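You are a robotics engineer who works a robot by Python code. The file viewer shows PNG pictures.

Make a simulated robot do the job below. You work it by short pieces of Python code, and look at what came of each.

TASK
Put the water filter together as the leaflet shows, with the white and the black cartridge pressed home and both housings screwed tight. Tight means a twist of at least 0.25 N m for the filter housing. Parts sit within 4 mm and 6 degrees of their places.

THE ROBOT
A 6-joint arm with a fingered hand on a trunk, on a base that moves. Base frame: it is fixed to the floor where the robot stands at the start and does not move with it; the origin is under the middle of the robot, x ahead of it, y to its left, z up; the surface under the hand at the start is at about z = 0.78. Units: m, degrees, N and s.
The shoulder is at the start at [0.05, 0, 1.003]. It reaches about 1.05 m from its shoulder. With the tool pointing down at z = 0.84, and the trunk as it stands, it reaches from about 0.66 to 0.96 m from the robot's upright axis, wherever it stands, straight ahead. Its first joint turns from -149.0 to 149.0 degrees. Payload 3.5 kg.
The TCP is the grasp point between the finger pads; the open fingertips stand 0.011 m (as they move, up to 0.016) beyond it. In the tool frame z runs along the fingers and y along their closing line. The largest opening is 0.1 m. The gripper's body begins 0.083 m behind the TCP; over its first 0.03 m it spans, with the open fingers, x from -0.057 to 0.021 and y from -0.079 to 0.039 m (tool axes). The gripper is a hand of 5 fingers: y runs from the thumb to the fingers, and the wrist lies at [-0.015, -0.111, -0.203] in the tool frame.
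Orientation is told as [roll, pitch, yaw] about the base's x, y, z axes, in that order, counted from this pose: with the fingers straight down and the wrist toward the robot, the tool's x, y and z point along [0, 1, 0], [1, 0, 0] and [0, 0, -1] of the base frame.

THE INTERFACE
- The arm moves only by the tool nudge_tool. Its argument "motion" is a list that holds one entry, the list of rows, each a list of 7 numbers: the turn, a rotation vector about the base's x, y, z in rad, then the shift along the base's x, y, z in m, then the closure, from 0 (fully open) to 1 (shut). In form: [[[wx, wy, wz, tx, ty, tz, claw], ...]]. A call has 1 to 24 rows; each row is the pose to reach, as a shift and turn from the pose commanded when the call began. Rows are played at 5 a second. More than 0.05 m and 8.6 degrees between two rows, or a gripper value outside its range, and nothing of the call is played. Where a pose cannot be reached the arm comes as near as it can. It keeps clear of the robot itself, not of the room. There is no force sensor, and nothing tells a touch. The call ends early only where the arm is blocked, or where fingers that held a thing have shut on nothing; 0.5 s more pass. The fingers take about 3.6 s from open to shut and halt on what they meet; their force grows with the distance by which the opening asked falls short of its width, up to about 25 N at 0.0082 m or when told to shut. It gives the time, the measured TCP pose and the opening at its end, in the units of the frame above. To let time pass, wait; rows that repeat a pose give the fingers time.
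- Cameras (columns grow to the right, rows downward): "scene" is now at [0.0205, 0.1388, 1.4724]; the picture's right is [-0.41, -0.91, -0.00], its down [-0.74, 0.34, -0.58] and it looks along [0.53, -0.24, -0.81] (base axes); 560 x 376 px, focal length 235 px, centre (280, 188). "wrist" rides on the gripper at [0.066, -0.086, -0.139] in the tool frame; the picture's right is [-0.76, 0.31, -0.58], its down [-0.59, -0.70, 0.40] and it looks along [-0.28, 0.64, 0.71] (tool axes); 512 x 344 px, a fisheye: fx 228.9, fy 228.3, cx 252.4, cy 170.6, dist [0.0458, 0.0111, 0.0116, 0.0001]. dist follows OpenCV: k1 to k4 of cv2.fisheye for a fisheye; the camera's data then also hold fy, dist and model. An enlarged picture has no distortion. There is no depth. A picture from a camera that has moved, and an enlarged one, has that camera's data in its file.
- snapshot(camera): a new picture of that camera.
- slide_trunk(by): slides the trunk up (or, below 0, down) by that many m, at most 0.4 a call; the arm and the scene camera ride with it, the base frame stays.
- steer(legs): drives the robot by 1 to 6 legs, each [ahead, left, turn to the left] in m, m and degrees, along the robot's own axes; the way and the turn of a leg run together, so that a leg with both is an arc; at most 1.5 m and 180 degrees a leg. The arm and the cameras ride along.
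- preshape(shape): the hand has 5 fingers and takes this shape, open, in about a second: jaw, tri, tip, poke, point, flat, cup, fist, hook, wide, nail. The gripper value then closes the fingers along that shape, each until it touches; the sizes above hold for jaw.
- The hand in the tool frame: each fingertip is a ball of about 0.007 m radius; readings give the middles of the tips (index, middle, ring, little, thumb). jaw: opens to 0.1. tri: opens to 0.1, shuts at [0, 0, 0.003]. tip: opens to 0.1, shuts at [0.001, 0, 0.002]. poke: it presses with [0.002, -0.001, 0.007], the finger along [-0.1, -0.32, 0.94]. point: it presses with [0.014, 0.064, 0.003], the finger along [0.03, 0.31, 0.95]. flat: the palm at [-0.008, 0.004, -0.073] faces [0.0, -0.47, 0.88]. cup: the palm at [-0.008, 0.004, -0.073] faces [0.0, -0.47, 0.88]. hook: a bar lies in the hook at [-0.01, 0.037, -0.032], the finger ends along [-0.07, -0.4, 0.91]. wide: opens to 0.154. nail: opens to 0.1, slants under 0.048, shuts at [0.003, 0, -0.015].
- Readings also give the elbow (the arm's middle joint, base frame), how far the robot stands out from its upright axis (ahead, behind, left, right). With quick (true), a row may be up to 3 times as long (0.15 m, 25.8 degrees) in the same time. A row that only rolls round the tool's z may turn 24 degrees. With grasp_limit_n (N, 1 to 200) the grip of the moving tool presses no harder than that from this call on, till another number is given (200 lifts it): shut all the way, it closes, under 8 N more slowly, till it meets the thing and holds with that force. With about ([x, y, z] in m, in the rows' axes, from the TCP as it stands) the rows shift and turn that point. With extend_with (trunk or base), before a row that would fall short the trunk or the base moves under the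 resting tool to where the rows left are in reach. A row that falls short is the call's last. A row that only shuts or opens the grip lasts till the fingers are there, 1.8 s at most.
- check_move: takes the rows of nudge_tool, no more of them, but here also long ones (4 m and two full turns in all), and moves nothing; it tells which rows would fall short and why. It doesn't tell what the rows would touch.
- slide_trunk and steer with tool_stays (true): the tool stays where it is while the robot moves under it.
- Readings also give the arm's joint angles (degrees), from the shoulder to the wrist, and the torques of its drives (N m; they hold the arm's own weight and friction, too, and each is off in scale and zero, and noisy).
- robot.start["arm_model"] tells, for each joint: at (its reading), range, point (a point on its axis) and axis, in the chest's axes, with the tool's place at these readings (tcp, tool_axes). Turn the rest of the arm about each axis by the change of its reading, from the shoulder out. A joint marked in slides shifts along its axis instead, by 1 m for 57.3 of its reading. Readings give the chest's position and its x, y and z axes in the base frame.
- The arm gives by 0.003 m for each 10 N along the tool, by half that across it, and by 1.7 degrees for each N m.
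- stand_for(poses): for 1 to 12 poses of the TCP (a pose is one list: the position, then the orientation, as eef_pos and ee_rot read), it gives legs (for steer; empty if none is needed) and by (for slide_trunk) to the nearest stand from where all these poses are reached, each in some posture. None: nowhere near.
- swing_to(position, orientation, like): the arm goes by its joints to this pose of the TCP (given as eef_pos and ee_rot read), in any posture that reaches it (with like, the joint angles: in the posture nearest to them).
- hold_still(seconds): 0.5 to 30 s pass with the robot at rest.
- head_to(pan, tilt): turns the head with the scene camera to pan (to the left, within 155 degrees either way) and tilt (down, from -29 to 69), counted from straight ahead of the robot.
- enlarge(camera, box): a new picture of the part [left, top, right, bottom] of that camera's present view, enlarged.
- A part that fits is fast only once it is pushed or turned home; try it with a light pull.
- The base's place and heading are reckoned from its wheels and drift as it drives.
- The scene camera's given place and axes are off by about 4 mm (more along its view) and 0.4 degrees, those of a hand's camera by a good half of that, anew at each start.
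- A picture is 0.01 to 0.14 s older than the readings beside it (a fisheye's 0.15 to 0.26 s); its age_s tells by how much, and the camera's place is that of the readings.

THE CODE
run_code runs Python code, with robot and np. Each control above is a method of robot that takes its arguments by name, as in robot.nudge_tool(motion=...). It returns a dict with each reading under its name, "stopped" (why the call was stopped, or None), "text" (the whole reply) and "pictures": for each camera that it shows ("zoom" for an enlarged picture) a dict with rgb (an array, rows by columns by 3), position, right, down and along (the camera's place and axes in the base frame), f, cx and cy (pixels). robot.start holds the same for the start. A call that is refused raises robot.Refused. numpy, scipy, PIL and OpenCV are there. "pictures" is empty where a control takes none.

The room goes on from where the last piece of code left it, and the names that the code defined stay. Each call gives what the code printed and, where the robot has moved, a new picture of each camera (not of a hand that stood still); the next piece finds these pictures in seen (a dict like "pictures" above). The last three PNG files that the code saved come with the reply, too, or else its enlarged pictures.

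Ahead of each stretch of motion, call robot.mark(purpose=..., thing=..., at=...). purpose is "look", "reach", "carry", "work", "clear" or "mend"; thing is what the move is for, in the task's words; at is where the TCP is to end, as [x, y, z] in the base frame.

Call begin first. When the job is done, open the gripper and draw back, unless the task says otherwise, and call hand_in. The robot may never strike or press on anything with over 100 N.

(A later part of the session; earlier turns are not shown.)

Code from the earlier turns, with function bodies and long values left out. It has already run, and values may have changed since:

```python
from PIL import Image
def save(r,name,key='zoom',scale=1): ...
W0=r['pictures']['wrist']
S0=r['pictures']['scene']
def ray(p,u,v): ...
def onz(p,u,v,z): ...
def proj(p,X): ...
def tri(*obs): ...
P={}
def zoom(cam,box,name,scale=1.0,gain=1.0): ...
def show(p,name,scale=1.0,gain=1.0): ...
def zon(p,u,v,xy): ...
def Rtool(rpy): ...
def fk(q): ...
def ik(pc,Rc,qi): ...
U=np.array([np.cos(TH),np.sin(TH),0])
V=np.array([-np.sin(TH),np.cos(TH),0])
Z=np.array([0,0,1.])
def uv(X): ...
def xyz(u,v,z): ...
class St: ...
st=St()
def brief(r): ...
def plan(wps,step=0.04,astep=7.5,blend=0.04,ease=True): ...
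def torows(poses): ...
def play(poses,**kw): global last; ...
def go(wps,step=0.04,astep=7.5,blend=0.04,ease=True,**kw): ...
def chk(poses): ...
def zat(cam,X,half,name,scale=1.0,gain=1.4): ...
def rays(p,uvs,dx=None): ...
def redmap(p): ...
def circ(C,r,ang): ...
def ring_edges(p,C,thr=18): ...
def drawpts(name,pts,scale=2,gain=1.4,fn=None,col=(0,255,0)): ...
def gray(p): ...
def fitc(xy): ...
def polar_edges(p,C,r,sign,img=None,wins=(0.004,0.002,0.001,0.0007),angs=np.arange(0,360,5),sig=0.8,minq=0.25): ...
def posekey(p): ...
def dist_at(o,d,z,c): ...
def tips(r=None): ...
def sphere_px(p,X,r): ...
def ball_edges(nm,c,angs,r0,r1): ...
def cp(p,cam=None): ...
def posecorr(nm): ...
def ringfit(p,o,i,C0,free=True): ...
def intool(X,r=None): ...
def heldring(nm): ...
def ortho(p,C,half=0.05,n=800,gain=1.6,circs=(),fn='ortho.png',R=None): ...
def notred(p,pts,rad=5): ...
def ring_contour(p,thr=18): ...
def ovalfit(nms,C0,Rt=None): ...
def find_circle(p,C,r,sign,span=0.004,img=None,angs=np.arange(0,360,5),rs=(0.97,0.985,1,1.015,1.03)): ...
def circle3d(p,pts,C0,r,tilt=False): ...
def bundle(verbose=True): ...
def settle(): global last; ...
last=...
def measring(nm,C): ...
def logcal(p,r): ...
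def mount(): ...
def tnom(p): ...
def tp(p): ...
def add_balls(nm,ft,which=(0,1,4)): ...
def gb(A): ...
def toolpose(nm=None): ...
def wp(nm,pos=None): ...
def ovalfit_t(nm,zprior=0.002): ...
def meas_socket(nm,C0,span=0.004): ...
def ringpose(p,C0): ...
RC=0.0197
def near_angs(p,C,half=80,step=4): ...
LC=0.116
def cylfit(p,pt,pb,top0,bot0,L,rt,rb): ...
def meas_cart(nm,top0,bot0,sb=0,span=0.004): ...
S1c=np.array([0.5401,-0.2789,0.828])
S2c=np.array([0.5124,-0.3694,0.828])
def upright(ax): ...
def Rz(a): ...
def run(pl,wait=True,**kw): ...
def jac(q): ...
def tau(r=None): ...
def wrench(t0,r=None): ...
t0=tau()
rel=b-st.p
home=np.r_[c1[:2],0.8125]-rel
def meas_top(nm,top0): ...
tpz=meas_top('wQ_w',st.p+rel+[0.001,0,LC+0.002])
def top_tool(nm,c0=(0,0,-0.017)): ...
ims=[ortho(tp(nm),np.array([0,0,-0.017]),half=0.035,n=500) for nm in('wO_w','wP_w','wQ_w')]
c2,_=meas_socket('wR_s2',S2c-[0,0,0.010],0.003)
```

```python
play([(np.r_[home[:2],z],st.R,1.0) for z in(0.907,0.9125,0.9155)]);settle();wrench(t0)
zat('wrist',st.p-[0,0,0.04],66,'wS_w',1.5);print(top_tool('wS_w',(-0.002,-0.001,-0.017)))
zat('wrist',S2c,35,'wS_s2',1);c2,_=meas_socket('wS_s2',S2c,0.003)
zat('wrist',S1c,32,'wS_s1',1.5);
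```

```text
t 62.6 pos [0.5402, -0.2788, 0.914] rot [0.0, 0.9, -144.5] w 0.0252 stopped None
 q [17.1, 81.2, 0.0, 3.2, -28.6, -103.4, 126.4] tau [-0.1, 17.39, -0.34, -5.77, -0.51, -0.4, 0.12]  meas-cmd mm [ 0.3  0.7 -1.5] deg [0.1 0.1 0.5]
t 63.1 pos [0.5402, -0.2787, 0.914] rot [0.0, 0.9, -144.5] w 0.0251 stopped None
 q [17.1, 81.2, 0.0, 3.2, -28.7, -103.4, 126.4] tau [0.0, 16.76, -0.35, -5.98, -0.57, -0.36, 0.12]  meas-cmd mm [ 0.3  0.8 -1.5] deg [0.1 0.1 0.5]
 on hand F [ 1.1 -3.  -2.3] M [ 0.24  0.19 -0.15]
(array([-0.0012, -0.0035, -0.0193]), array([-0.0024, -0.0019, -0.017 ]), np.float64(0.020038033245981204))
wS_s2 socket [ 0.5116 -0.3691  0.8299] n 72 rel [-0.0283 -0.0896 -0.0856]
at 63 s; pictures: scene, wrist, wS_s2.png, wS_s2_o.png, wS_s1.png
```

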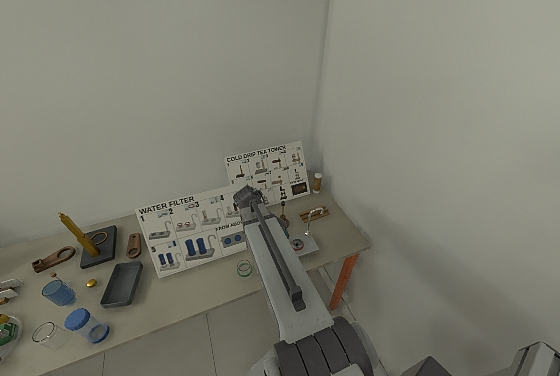

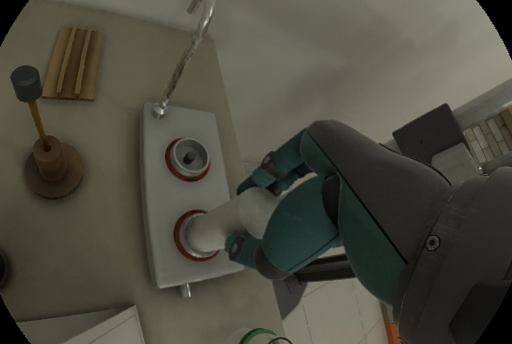

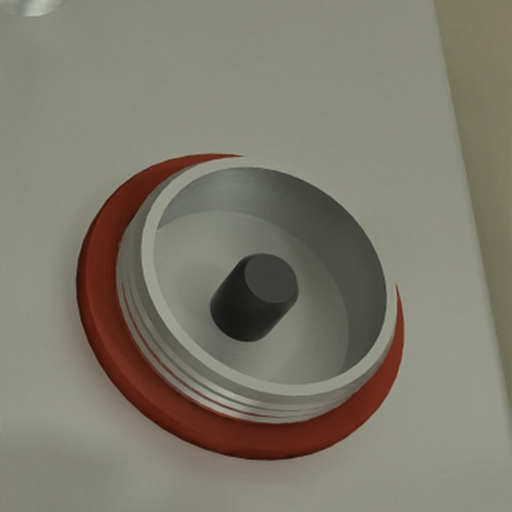

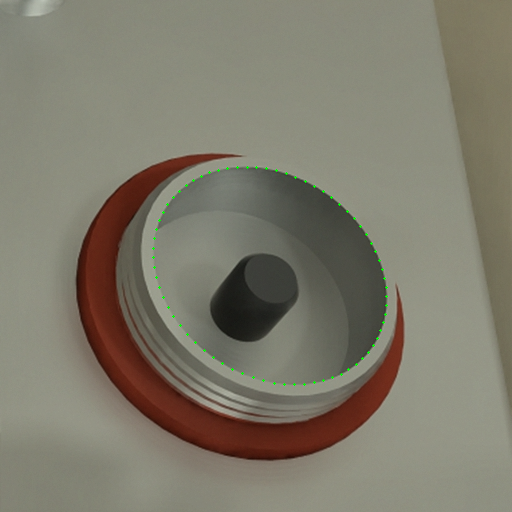

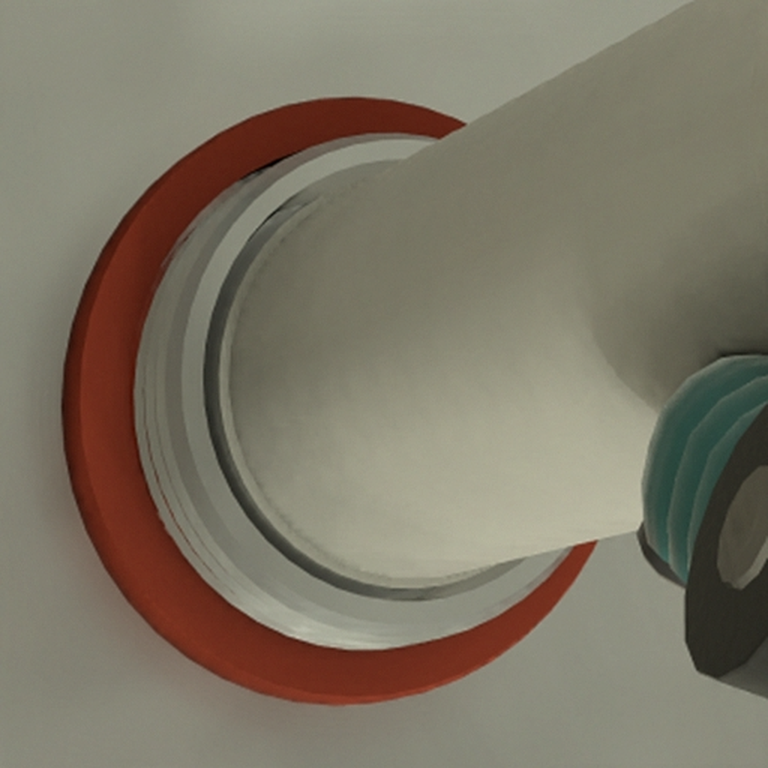

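```python
play([(np.r_[home[:2],0.9175],st.R,1.0)]);settle();wrench(t0)
zat('wrist',st.p-[0,0,0.04],66,'wT_w',1.5);print(top_tool('wT_w',(-0.002,-0.001,-0.017)))
zat('wrist',S2c,35,'wT_s2',1);c2,_=meas_socket('wT_s2',S2c,0.003)
zat('wrist',S1c,32,'wT_s1',1.5);
BT=np.array([0.7533,-0.3286,0.90]);zat('wrist',BT,30,'wT_b',1.5)
```

```text
t 63.8 pos [0.5405, -0.2785, 0.9145] rot [0.0, 0.8, -144.5] w 0.0248 stopped None
 q [17.1, 81.3, 0.0, 3.2, -28.7, -103.5, 126.4] tau [0.96, 19.15, -0.22, -5.98, -1.17, -0.41, 0.16]  meas-cmd mm [ 0.6  1.  -3. ] deg [0.1 0.1 0.5]
t 64.3 pos [0.5405, -0.2785, 0.9145] rot [0.0, 0.8, -144.5] w 0.0248 stopped None
 q [17.1, 81.3, 0.0, 3.2, -28.7, -103.4, 126.4] tau [0.45, 18.99, 0.05, -6.3, -1.19, -0.37, 0.13]  meas-cmd mm [ 0.6  1.  -3. ] deg [0.1 0.1 0.5]
 on hand F [ 1.1 -1.7 -6.6] M [ 0.2   0.3  -0.26]
(array([-0.0011, -0.0036, -0.0191]), array([-0.0023, -0.0022, -0.017 ]), np.float64(0.020004701632394883))
wT_s2 socket [ 0.5113 -0.3693  0.8316] n 72 rel [-0.0286 -0.0898 -0.0859]
wT_b out of view -97.78307826232285 257.856628407262
at 64 s; pictures: scene, wrist, wT_s2.png, wT_s2_o.png, wT_s1.png
```

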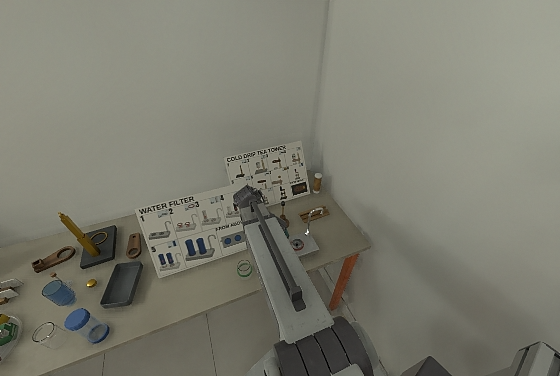

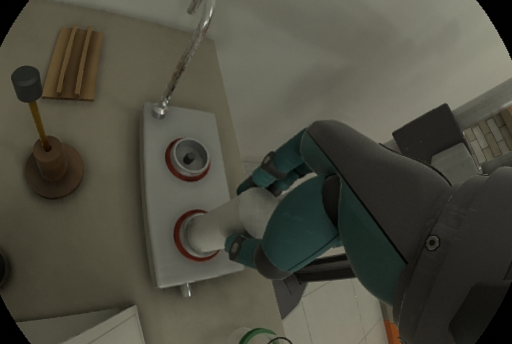

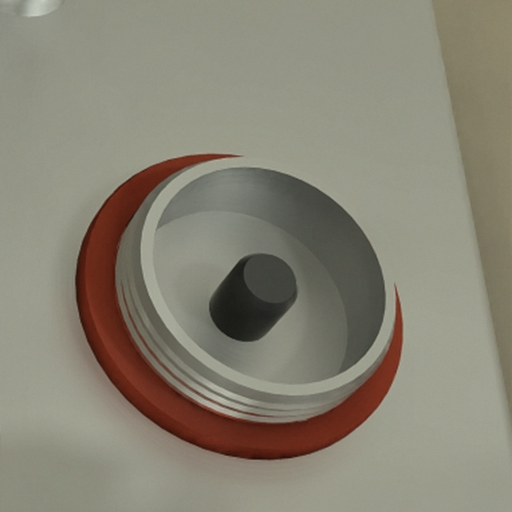

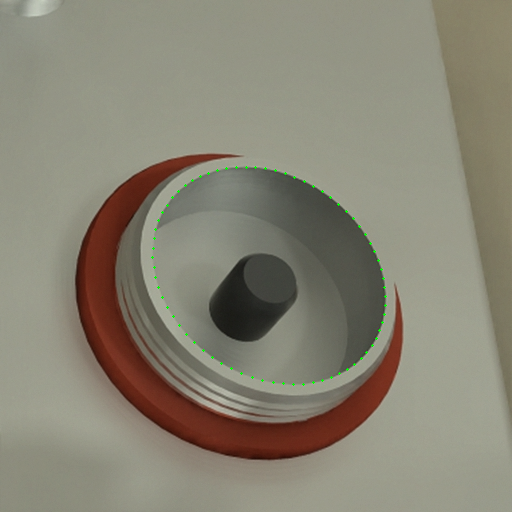

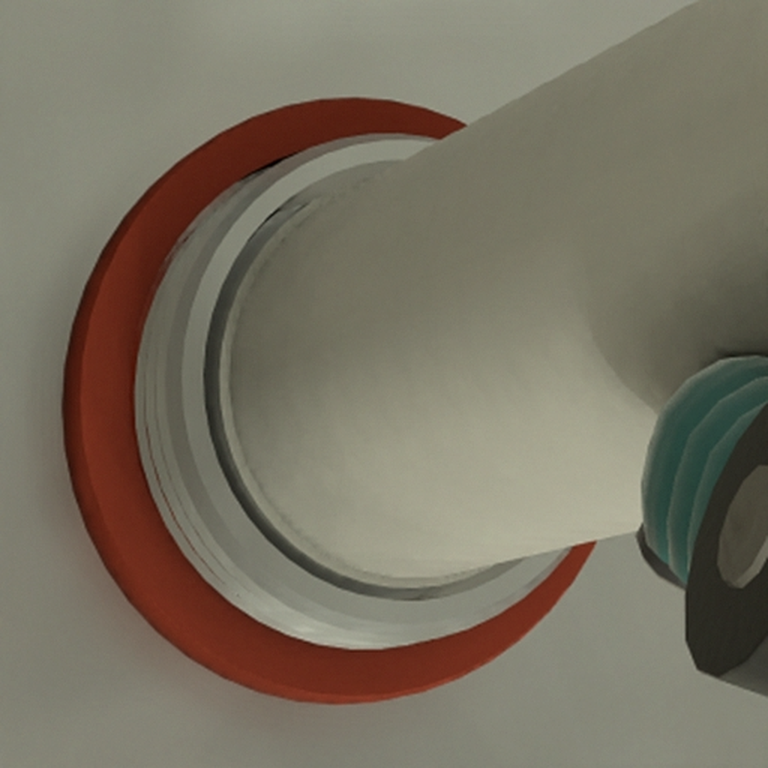

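```python
print('leaf TR',uv(tri((cp(S0,'s'),297.5,66.5),(cp(W0,'w'),168,3),(cp('s_behind'),917/2,284/2))[0]),'BR',uv(onz(cp('s_behind'),1001/2,659/2,0.784)))
robot.mark(purpose='clear',thing='white cartridge',at=[0.54,-0.28,0.96])
n0=np.r_[home[:2],0.914]
robot_open=[(n0,st.R,1.0),(n0,st.R,0.42)]
play(robot_open)
robot.mark(purpose='reach',thing='black cartridge',at=(BT-[0,0,0.016]).tolist())
run(plan([(n0+[0,0,0.05],None,0.38),(xyz(0.69,-0.115,1.02),[0,0,-100],0.36),(xyz(0.79,-0.11,1.06),[0,0,-58],None)],astep=8.2,blend=0.025))
zat('wrist',xyz(0.95,0.12,0.85),80,'wU_b',1.5);
```

```text
leaf TR [ 0.822  -0.0479  1.0448] BR [ 0.6753 -0.0499  0.784 ]
t 66.1 pos [0.5413, -0.2786, 0.9134] rot [0.0, 0.9, -144.6] w 0.0606 stopped None
 q [17.1, 81.1, 0.0, 3.2, -28.6, -103.3, 126.5] tau [1.24, 15.87, -0.06, -5.13, -0.73, -0.09, 0.14]  meas-cmd mm [ 1.4  0.9 -0.6] deg [0.1 0.1 0.4]
n 13 ok True min [  15.5   83.5    0.     3.   -36.8 -107.1   41.7] max [ 20.   96.2   0.    5.7 -23.7 -67.3 125.4]
t 69.2 pos [0.7264, -0.3285, 1.0596] rot [-0.3, 0.0, -57.7] w 0.0656 stopped None
 q [19.8, 96.1, 0.0, 5.6, -23.8, -67.4, 41.5] tau [1.35, 18.05, -0.23, 1.51, -0.41, 0.9, 0.12]  meas-cmd mm [ 0.2  1.3 -0.4] deg [-0.2  0.3  0.3]
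t 69.7 pos [0.7263, -0.3283, 1.0595] rot [-0.2, 0.0, -57.8] w 0.0656 stopped None
 q [19.7, 96.1, 0.0, 5.6, -23.8, -67.4, 41.6] tau [0.78, 17.72, -0.25, 1.5, -0.47, 0.98, 0.12]  meas-cmd mm [ 0.1  1.5 -0.5] deg [-0.1  0.2  0.2]
at 70 s; pictures: scene, wrist, wU_b.png
```

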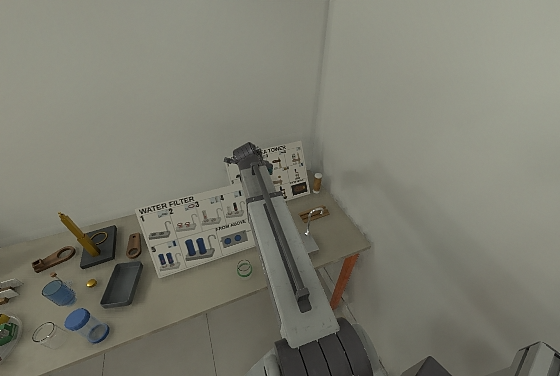

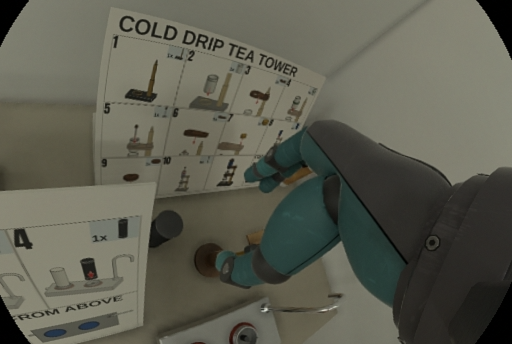

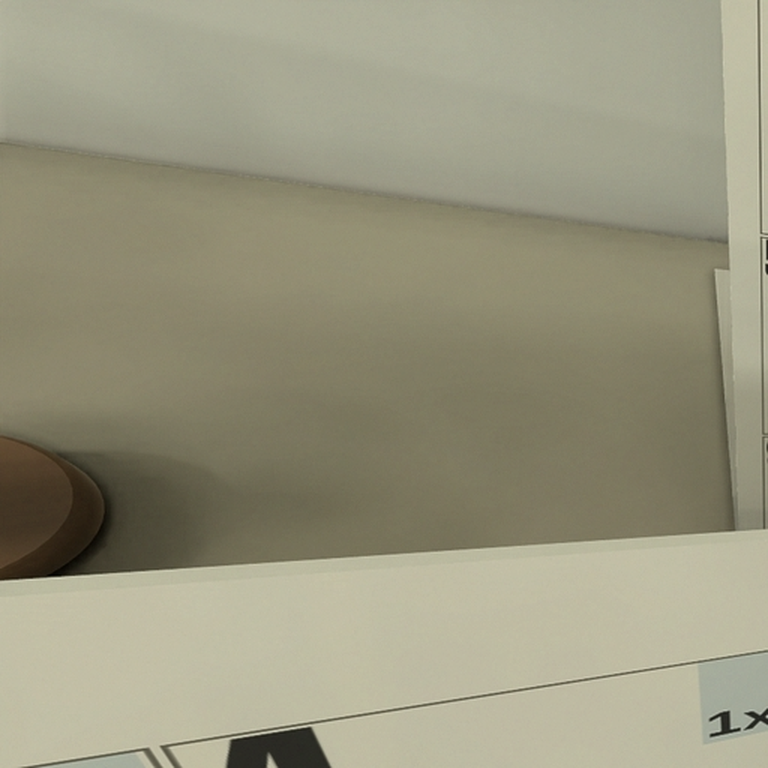

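```python
logcal(P['wU_b'],last)
p=zoom('wrist',[0,60,12,260],'wU_c',2,1.4);print(p['f'],p['cx'],p['cy'])
p=zoom('wrist',[0,110,8,210],'wU_d',2,1.4);print(p['f'],p['cx'],p['cy'])
print(uv(onz(cp('wU_b'),20/1.5,500/1.5,0.79)))
for nm in('wU_c','wU_d'): print(uv(onz(cp(nm),0,256,0.79)))
```

```text
361.6 775.2 287.0
764.0 1498.7 311.8
[0.9432 0.1751 0.79  ]
[0.972  0.2137 0.79  ]
[0.9696 0.1942 0.79  ]
at 70 s; pictures: wU_c.png, wU_d.png
```

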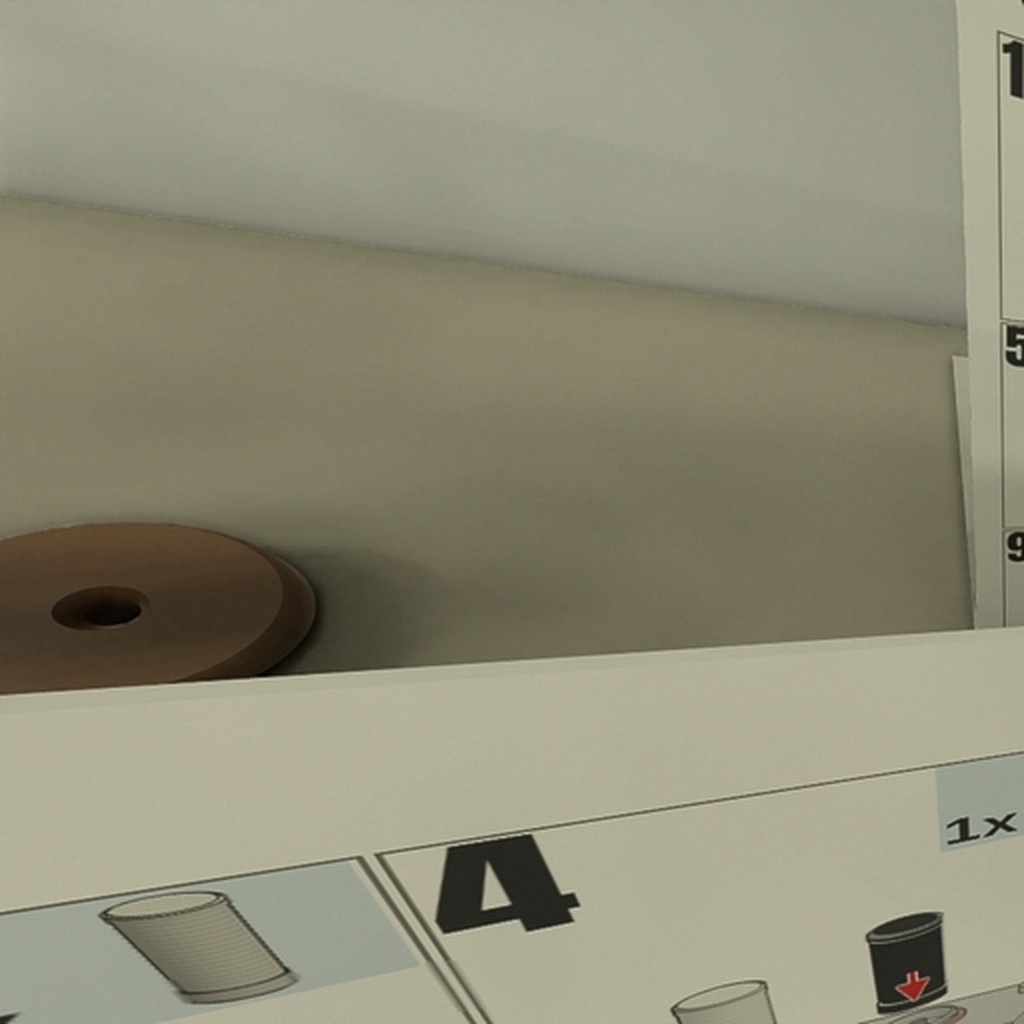

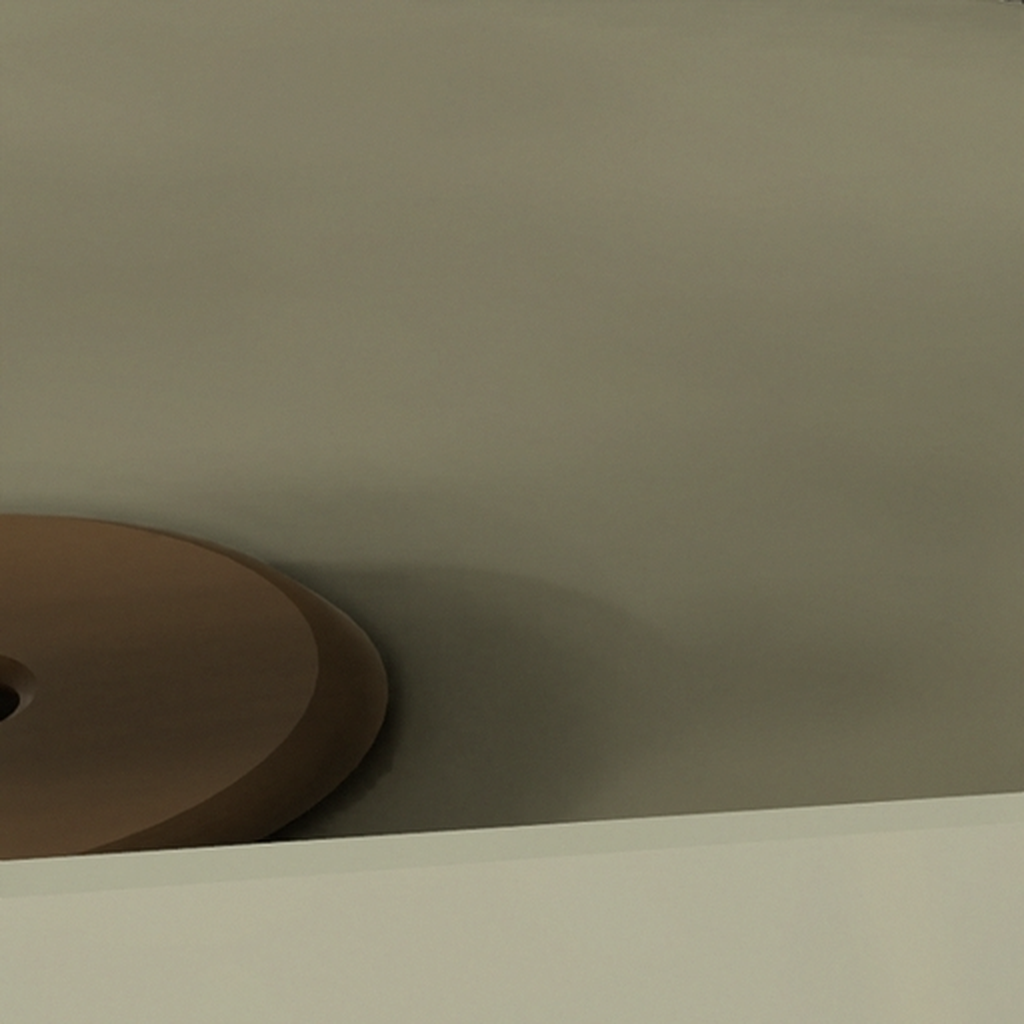

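```python
for i,bx in enumerate(([0,0,12,344],[0,0,10,240],[0,0,300,344])):
    try:
        p=zoom('wrist',bx,'wU_e%d'%i,1.5,1.4);print(p['f'],p['cx'],p['cy'],uv(onz(cp('wU_e%d'%i),0,p['cy'],0.79)))
    except Exception as e: print(e)
```

```text
119.4 255.8 255.8 [0.952  0.2102 0.79  ]
195.7 419.5 419.5 [0.952  0.2103 0.79  ]
119.4 255.8 255.8 [0.952  0.2102 0.79  ]
at 70 s; pictures: wU_e0.png, wU_e1.png, wU_e2.png
```

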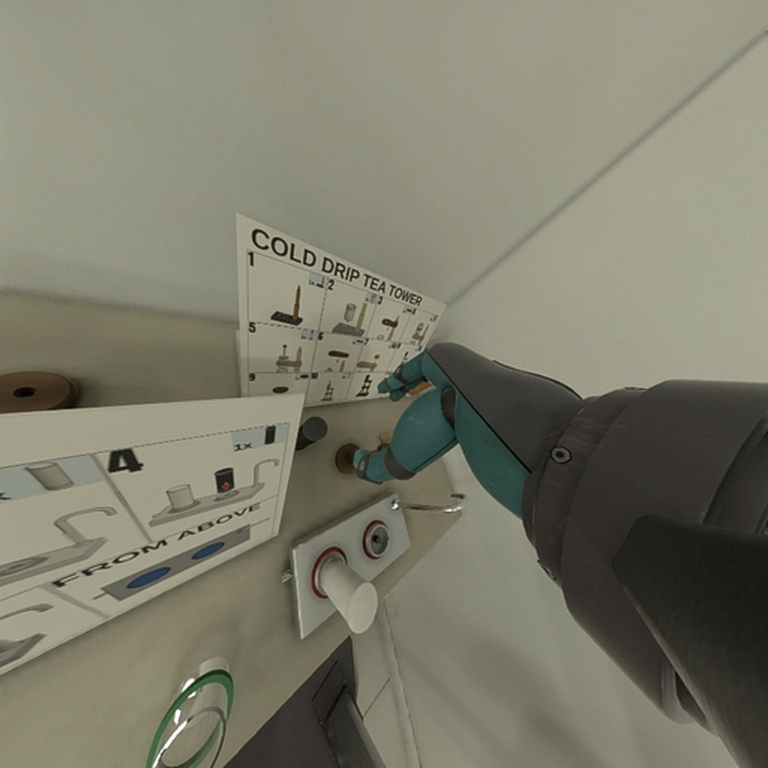

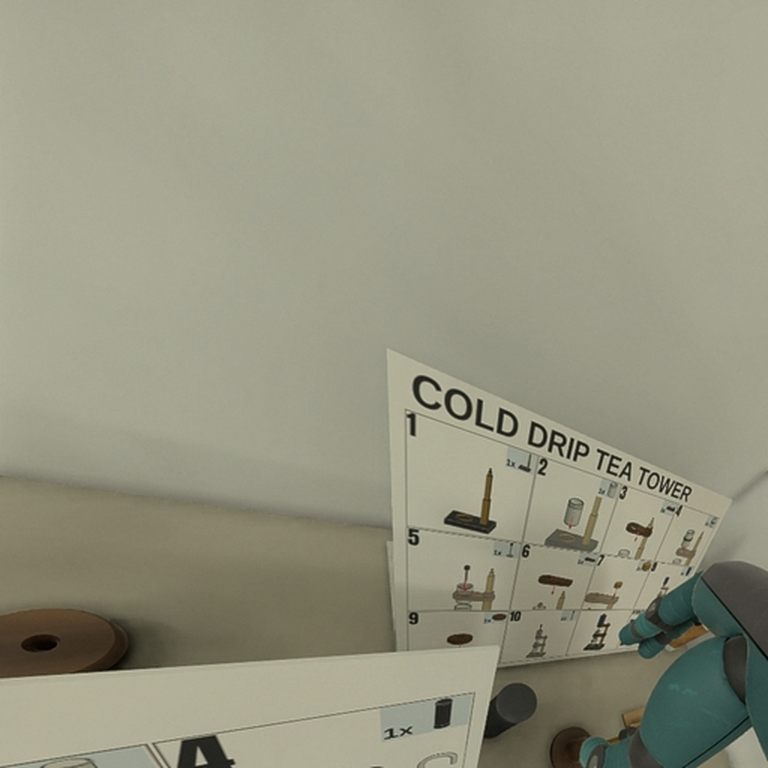

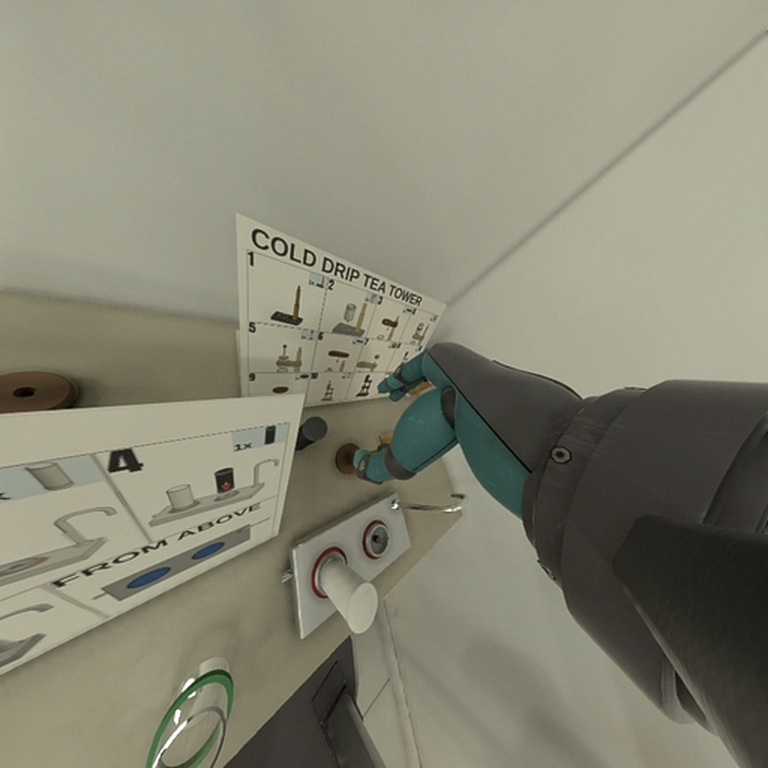

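```python
zat('wrist',BT,25,'wU_k',1,2.5)
run(plan([(np.r_[BT[:2],1.055],[0,0,-22],None)],astep=8.2),wait=False)
p=zoom('wrist',[0,0,10,240],'wV_e',2,1.4)
```

```text
n 6 ok True min [ 20.5  95.5   0.    5.6 -21.4 -65.6  -4.1] max [ 25.6  96.1   0.    6.4   2.5 -58.6  37.2]
t 71.3 pos [0.7545, -0.3294, 1.0551] rot [-0.3, 0.0, -21.8] w 0.0656 stopped None
 q [25.4, 95.5, 0.0, 6.4, 2.2, -58.5, -4.1] tau [0.34, 18.75, -0.27, 1.6, -0.05, 1.07, 0.15]  meas-cmd mm [ 1.2 -0.8  0.1] deg [-0.3  0.1  0.2]
at 71 s; pictures: scene, wrist, wU_k.png, wV_e.png
```

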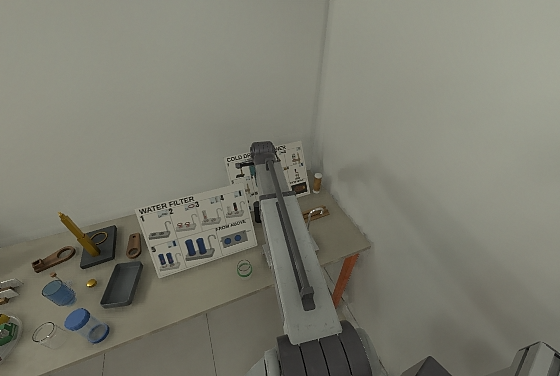

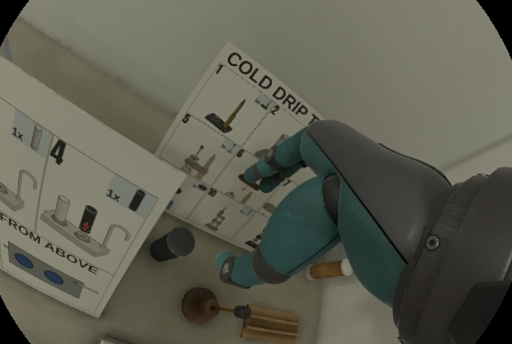

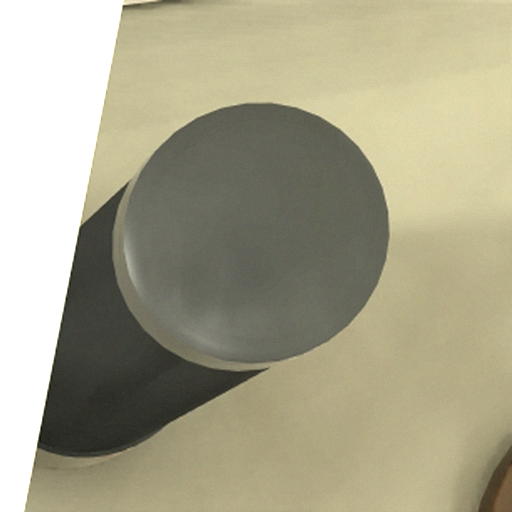

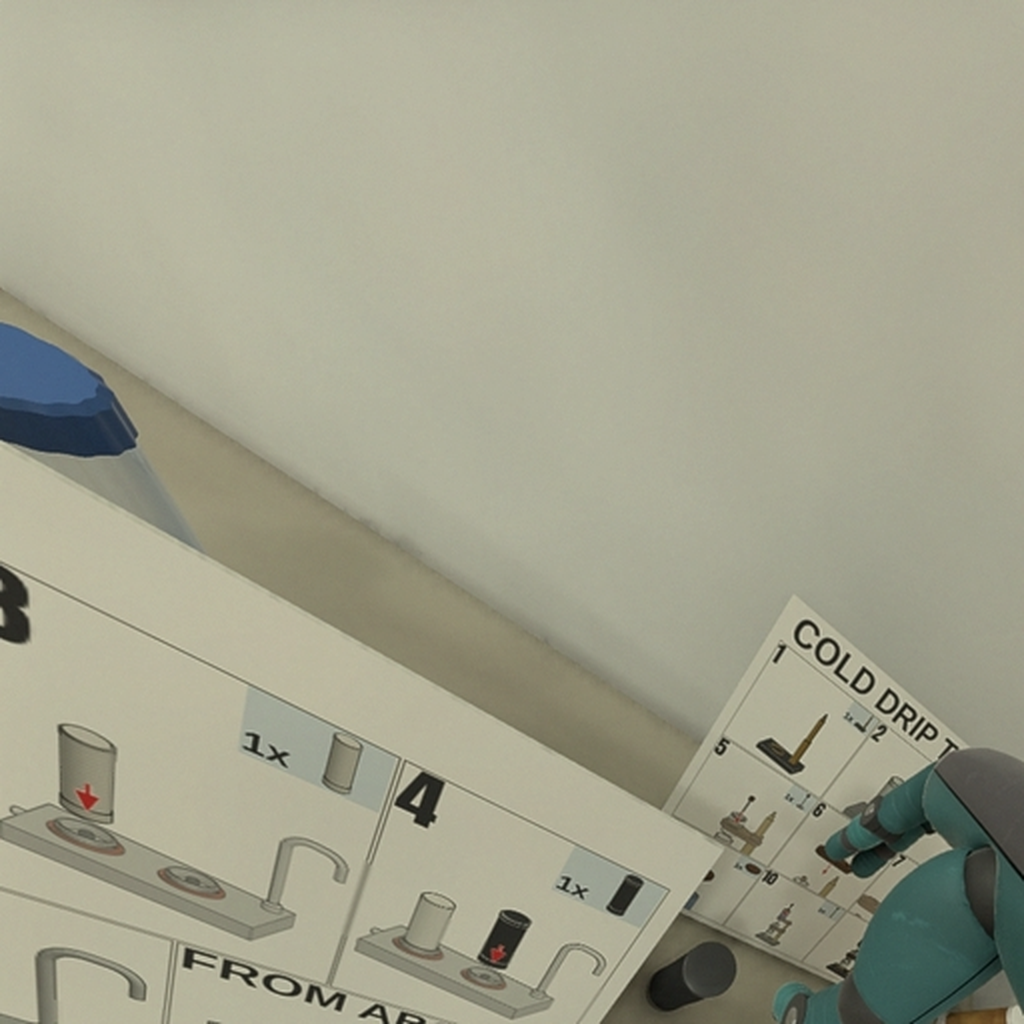

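```python
for u,v in[(2,323),(55,345),(104,385),(90,402),(50,406),(2,398)]: print(uv(onz(cp('wV_e'),u/2,v/2,0.918)))
p=cp('wU_k');pts,C,r_=find_circle(p,BT,RC,0,span=0.005,rs=(1,));print(C,r_,circle3d(p,pts,C,RC),uv(C))
BT=np.r_[C[:2],0.900]
Rg=Rtool([0,0,-8])
run(plan([(BT+[0,0,0.08],Rg,0.38),(BT+[0,0,0.025],Rg,0.40)],step=0.03))
zat('wrist',BT-[0,0,0.03],55,'wW_k',1.5,2.0);logcal(P['wW_k'],last)
p=wp('wW_k');pts,C,r_=find_circle(p,BT,RC,0,span=0.004,rs=(0.985,1,1.015));pts=notred(p,pts);ct=circle3d(p,pts,C,RC);print(len(pts),C,r_,ct)
Cb=np.r_[ct[:2],0.784];pb,Cb_,rb=find_circle(p,Cb,RC,1,span=0.002,angs=near_angs(p,Cb),rs=(1,));print('bottom',len(pb),Cb_,rb);drawpts('wW_k',np.r_[pts,pb],2,2.0)
```

```text
[0.9489 0.361  0.918 ]
[0.9555 0.3499 0.918 ]
[0.951  0.3279 0.918 ]
[0.9369 0.3192 0.918 ]
[0.922  0.3182 0.918 ]
[0.9117 0.3231 0.918 ]
[ 0.7567 -0.3283  0.9   ] 0.019640630841562926 [ 0.7568 -0.3286  0.8991] [ 0.8188 -0.0999  0.9   ]
n 6 ok True min [ 26.   83.1   0.    6.4   4.7 -57.4 -26.5] max [ 27.9  94.1   0.    7.2  15.7 -48.8  -7.8]
t 72.9 pos [0.7565, -0.33, 0.9237] rot [-0.1, -0.2, -7.7] w 0.0612 stopped None
 q [27.9, 83.0, 0.0, 7.1, 15.8, -48.8, -26.8] tau [0.62, 19.01, -0.1, -4.35, 0.2, 1.06, 0.17]  meas-cmd mm [-0.2 -1.7 -1.3] deg [-0.1 -0.2  0.3]
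t 73.4 pos [0.757, -0.3285, 0.9257] rot [-0.1, -0.2, -7.7] w 0.0612 stopped None
 q [27.8, 83.0, 0.0, 7.1, 15.7, -48.7, -26.7] tau [0.86, 18.46, 0.22, -3.84, 0.3, 1.02, 0.15]  meas-cmd mm [ 0.3 -0.2  0.7] deg [-0.1 -0.2  0.3]
65 [ 0.7554 -0.3269  0.9   ] 0.01951913201159651 [ 0.7561 -0.3276  0.8985]
bottom 27 [ 0.7566 -0.3275  0.784 ] 0.020290186608224636
at 73 s; pictures: scene, wrist, wW_k.png, wW_k_o.png
```

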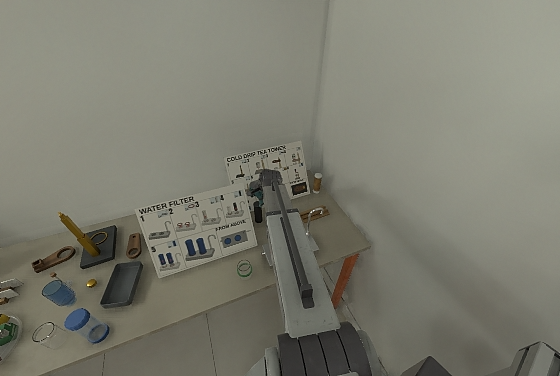

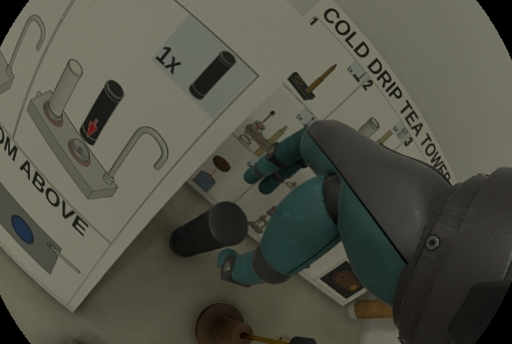

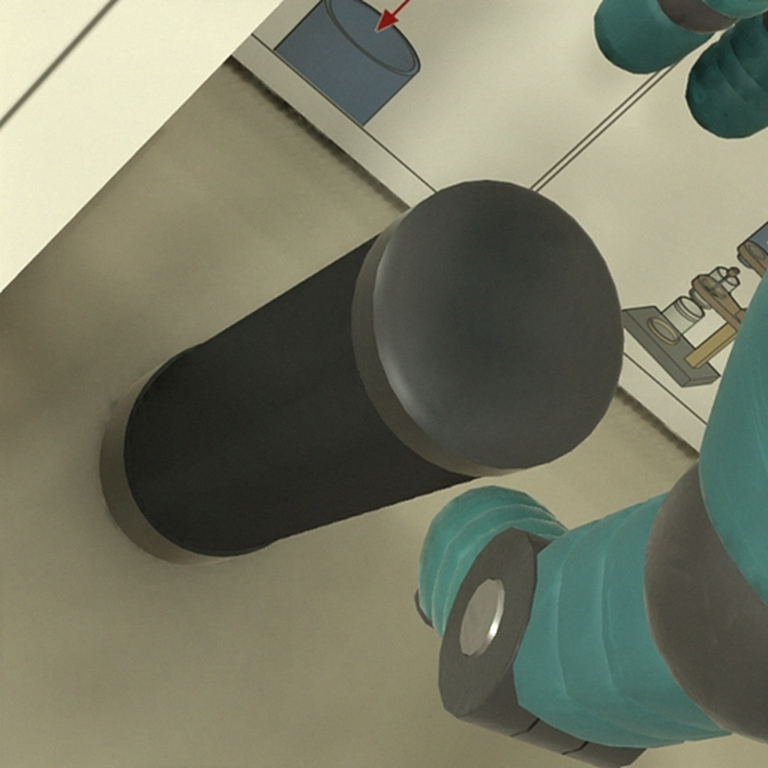

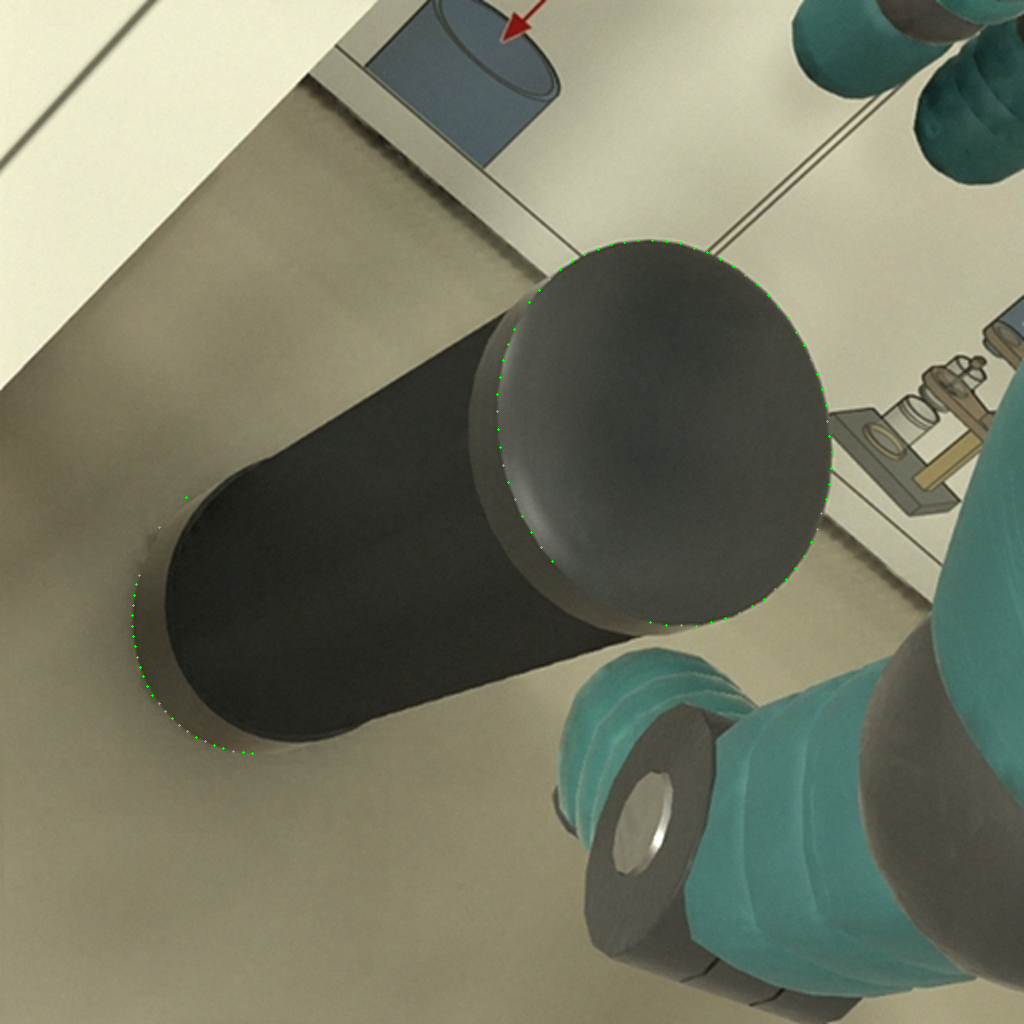

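```python
g=np.r_[ct[:2],0.8835]-st.R@np.array([-0.0005,-0.0015,0])
robot.mark(purpose='reach',thing='black cartridge',at=g.tolist())
run(plan([(g,None,0.48)],step=0.02)+[(g,st.R,0.54),(g,st.R,1.0)])
print(last['fingertips'])
zat('wrist',g-[0,0,0.03],60,'wX_k',1.5,2);logcal(P['wX_k'],last)
b,ax=meas_cart('wX_k',np.r_[ct[:2],0.90],np.r_[ct[:2],0.784],1,0.002)
```

```text
n 6 ok True min [ 27.7  79.2   0.    7.2  15.9 -48.1 -27.8] max [ 27.8  82.4   0.    7.5  16.6 -45.1 -26.7]
t 76.5 pos [0.759, -0.3272, 0.8843] rot [-0.1, -0.2, -7.7] w 0.0279 stopped None
 q [27.6, 79.2, 0.0, 7.5, 16.6, -45.0, -28.0] tau [1.05, 18.97, -0.12, -6.02, 0.3, 1.05, 0.09]  meas-cmd mm [1.3 0.2 0.8] deg [-0.1 -0.2  0.3]
t 77.0 pos [0.759, -0.3274, 0.8842] rot [-0.1, -0.2, -7.7] w 0.0271 stopped None
 q [27.6, 79.2, 0.0, 7.5, 16.6, -45.0, -28.0] tau [0.95, 18.81, -0.06, -6.11, 0.29, 1.05, 0.18]  meas-cmd mm [ 1.3 -0.   0.7] deg [-0.1 -0.2  0.3]
[[0.0093, 0.0204, 0.0042], [-0.0092, 0.021, 0.0042], [-0.0231, -0.0196, -0.0517], [-0.0327, -0.0176, -0.0605], [0.0002, -0.0249, 0.0025]]
21 38 0.01947851227780137 0.01887513357870894
bottom [ 0.7563 -0.3279  0.7824] top [ 0.7561 -0.3278  0.8984] tilt [-0.03 -0.09] med 0.026 bottom-tcp [-0.0014 -0.0005 -0.1011]
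at 77 s; pictures: scene, wrist, wX_k.png, cart.png
```

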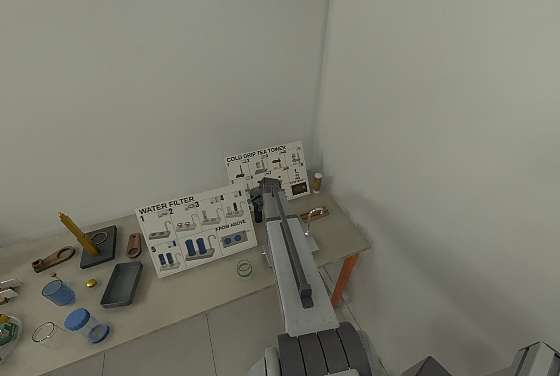

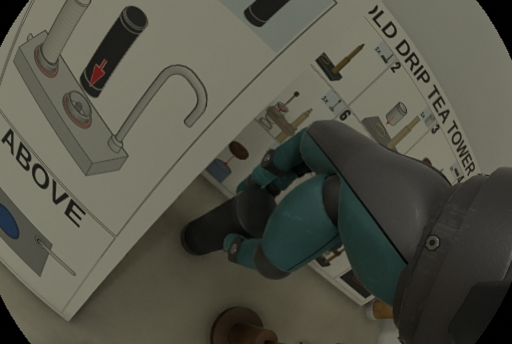

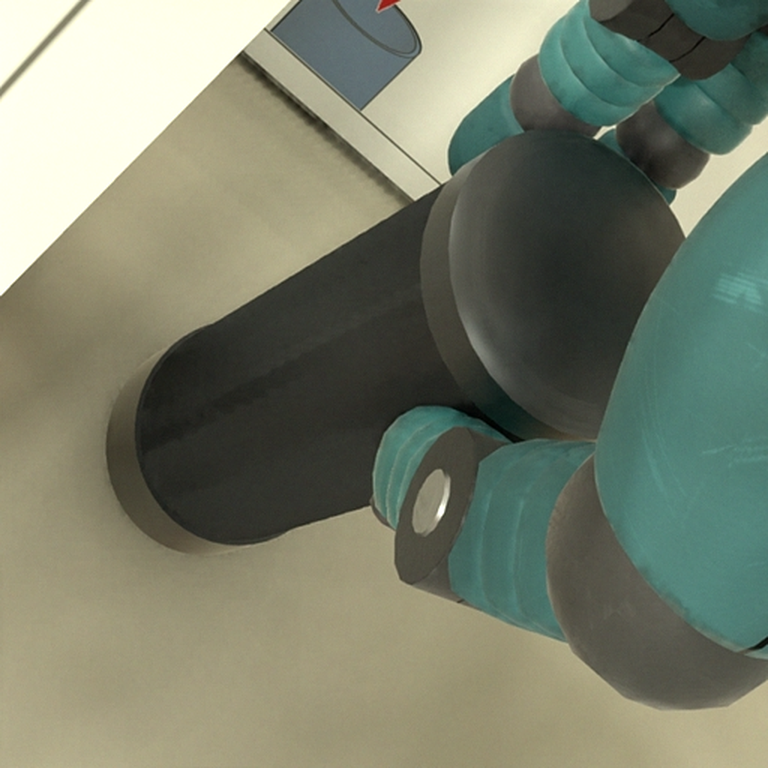

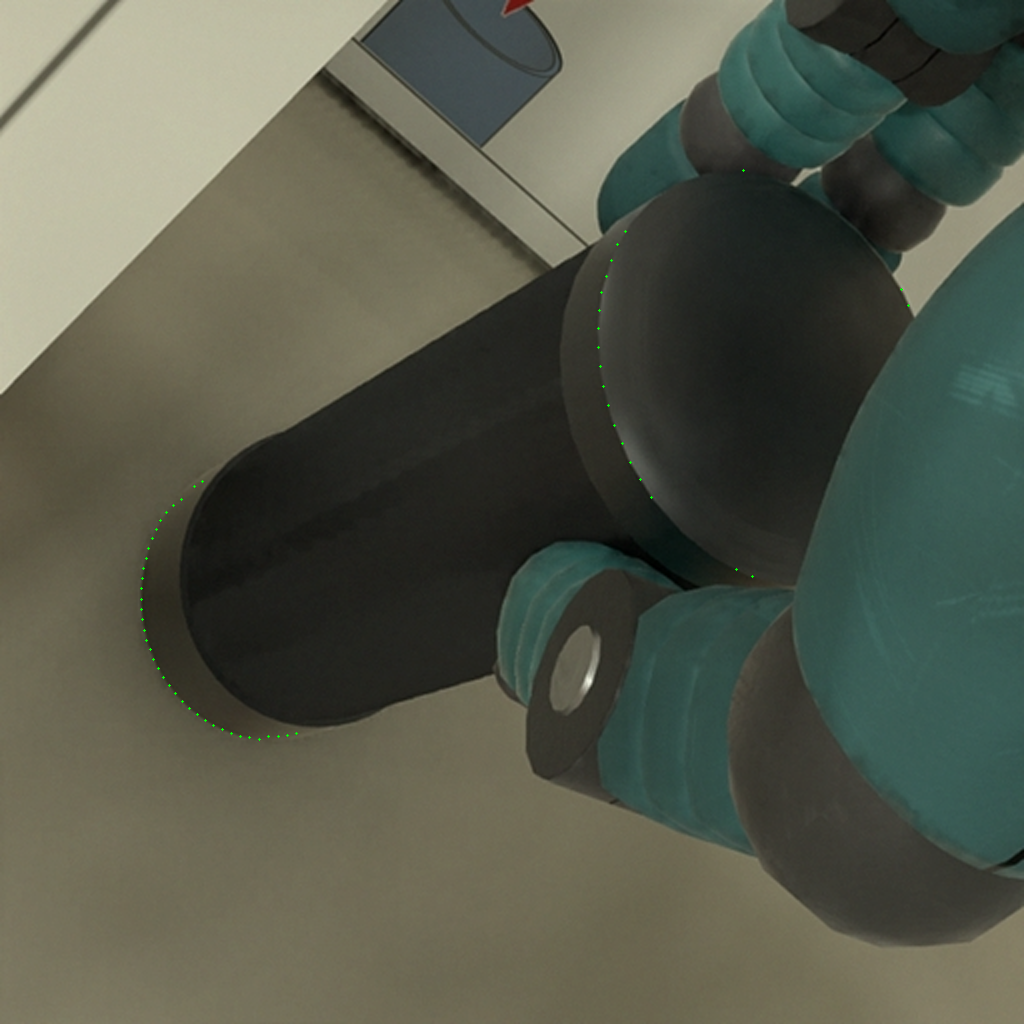

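```python
from scipy.spatial import cKDTree
def seg(a,b,n=20): return np.linspace(np.array(a,float),np.array(b,float),n)
def cyl(u,v,z0,z1,r):
    a=np.radians(np.arange(0,360,15));return np.concatenate([circ([u,v,z],r,a) for z in np.linspace(z0,z1,20)]+[circ([u,v,z1],r*k,a) for k in(.3,.65)])
def sheet(u0,u1,v0,v1): return np.concatenate([seg([u0,v,.784],[u1,v,1.046],40) for v in np.linspace(v0,v1,60)])
s1u,s2u=uv(S1c),uv(S2c)
OB=dict(leaf=sheet(.672,.822,-.05,.375),leaf2=sheet(.872,1.025,-.425,0.0),
 tap=np.r_[cyl(.628,-.275,.81,.96,.006),seg([.628,-.275,.965],[.628,-.29,.985]),seg([.628,-.29,.985],[.628,-.32,.985]),cyl(.628,-.336,.925,.97,.006)],
 needle=np.r_[cyl(.754,-.206,.79,.932,.009),cyl(.754,-.206,.784,.795,.031),cyl(.754,-.206,.784,.84,.015)],white=cyl(s1u[0],s1u[1],.81,.93,.02),
 glass=cyl(*uv(onz(cp(S0,'s'),283.5,160,.835))[:2],.784,.86,.032))
HAND=[([0.07,-0.095,-0.149],.025),([0.04,-0.085,-0.16],.02),([-0.015,-0.111,-0.203],.062),([-0.015,-0.08,-0.16],.042),([-0.015,-0.055,-0.125],.04),([-0.005,-0.03,-0.10],.03),([-0.03,-0.03,-0.10],.03),([0,0.01,-0.085],.024),([-0.036,0.01,-0.085],.024),([0,-0.035,-0.06],.018),([-0.03,-0.005,-0.05],.02),([-0.04,0.02,-0.055],.018)]
def handsph(c,w=None):
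    h=(0.1*(1-c) if w is None else w)/2+0.007
    S=list(HAND)+[([0,-h,.003],.008),([0,-h-.004,-.015],.011),([0,-h*.6-.018,-.04],.011)]
    for x in(.009,-.009): S+=[([x,h,.004],.007),([x,h+.003,-.015],.008),([x,h*.65+.022,-.04],.012),([x,.038,-.07],.014)]
    return S
def clear(poses,held=None,w=None,skip=(),show=0.05):
    sh=np.array(last['chest position'])+np.array(last['chest axes'])[0]*0.051;out={}
    trees={k:cKDTree(v@np.array([U,V,Z])) for k,v in OB.items() if k not in skip}
    for i,(p,R,c) in enumerate(poses):
        S=handsph(c,w);X=p+np.array([s[0] for s in S])@R.T;r=np.array([s[1] for s in S])
        X=np.r_[X,seg(X[2],sh,20)];r=np.r_[r,[.062]*20]
        if held: X=np.r_[X,p+seg([0,0,held[0]+held[2]*.5],[0,0,held[1]-held[2]*.5],10)@R.T];r=np.r_[r,[held[2]*1.12]*10]
        for k,t in trees.items():
            d=t.query(X)[0]-r;j=d.argmin()
            if d[j]<out.get(k,(9,))[0]: out[k]=(round(float(d[j]),3),i,int(j))
    print('clearance',{k:v for k,v in out.items() if v[0]<show});return min(v[0] for v in out.values())
dR=Rz(-132)@upright(ax);Rn=dR@st.R;rel=dR@(b-st.p)
S1c=np.array([0.5398,-0.2783,0.8285]);S2c=np.array([0.512,-0.3688,0.8285])
hov=S2c+[0,0,0.02]-rel
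pl=plan([(st.p+[0,0,0.04],None,None),(xyz(0.795,-0.12,1.0),Rz(-22)@st.R,None),(xyz(0.735,-0.15,1.04),Rz(-75)@st.R,None),(xyz(0.66,-0.19,1.03),Rz(-120)@st.R,None),(hov+[0,0,0.05],Rn,None),(hov,None,None)],step=0.03,astep=8.2,blend=0.02)
chk(pl);m=clear(pl,(-0.016,0.101,0.02),0.035)
if m>0.012:
    robot.mark(purpose='carry',thing='black cartridge',at=(hov-[0,0,0.036]).tolist())
    run(pl)
    zat('wrist',st.p-[0,0,0.04],66,'wY_k',1.5);logcal(P['wY_k'],last)
    b,ax=meas_cart('wY_k',st.p+rel+[0,0,LC],st.p+rel,1,0.002)
    zat('wrist',S2c,32,'wY_s2',1.5);c2,_=meas_socket('wY_s2',S2c,0.003)
```

```text
n 22 ok True min [  20.7   80.7    0.     3.   -37.  -103.3  -27.2] max [ 27.8  94.2   0.    7.4  16.2 -46.5 111.9]
clearance {'leaf': (0.028, 0, 5), 'leaf2': (0.036, 0, 52), 'tap': (0.041, 21, 16), 'needle': (0.029, 11, 52), 'white': (0.049, 18, 52)}
n 22 ok True min [  20.7   80.7    0.     3.   -37.  -103.3  -27.2] max [ 27.8  94.2   0.    7.4  16.2 -46.5 111.9]
t 81.8 pos [0.5108, -0.3699, 0.9482] rot [0.1, 0.2, -140.1] w 0.0257 stopped None
 q [26.8, 84.7, 0.0, 3.0, -33.9, -99.3, 112.1] tau [0.45, 16.26, -0.07, -3.87, -0.81, 0.08, 0.1]  meas-cmd mm [-0.5  0.3 -1.4] deg [ 0.  -0.1 -0.1]
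t 82.3 pos [0.5097, -0.37, 0.9482] rot [0.0, 0.2, -140.1] w 0.0257 stopped None
 q [26.9, 84.6, 0.0, 3.0, -33.9, -99.2, 112.0] tau [0.3, 15.98, 0.09, -3.47, -0.89, 0.03, 0.12]  meas-cmd mm [-1.6  0.2 -1.4] deg [ 0.1 -0.1 -0.1]
17 35 0.01974437522213746 0.019613571308175495
bottom [ 0.5116 -0.3685  0.8483] top [ 0.5118 -0.3685  0.9643] tilt [0.   0.12] med 0.029 bottom-tcp [ 0.0002  0.0018 -0.1013]
wY_s2 socket [ 0.5122 -0.3683  0.83  ] n 43 rel [ 0.0009  0.002  -0.1196]
at 82 s; pictures: scene, wrist, cart.png, wY_s2.png, wY_s2_o.png
```

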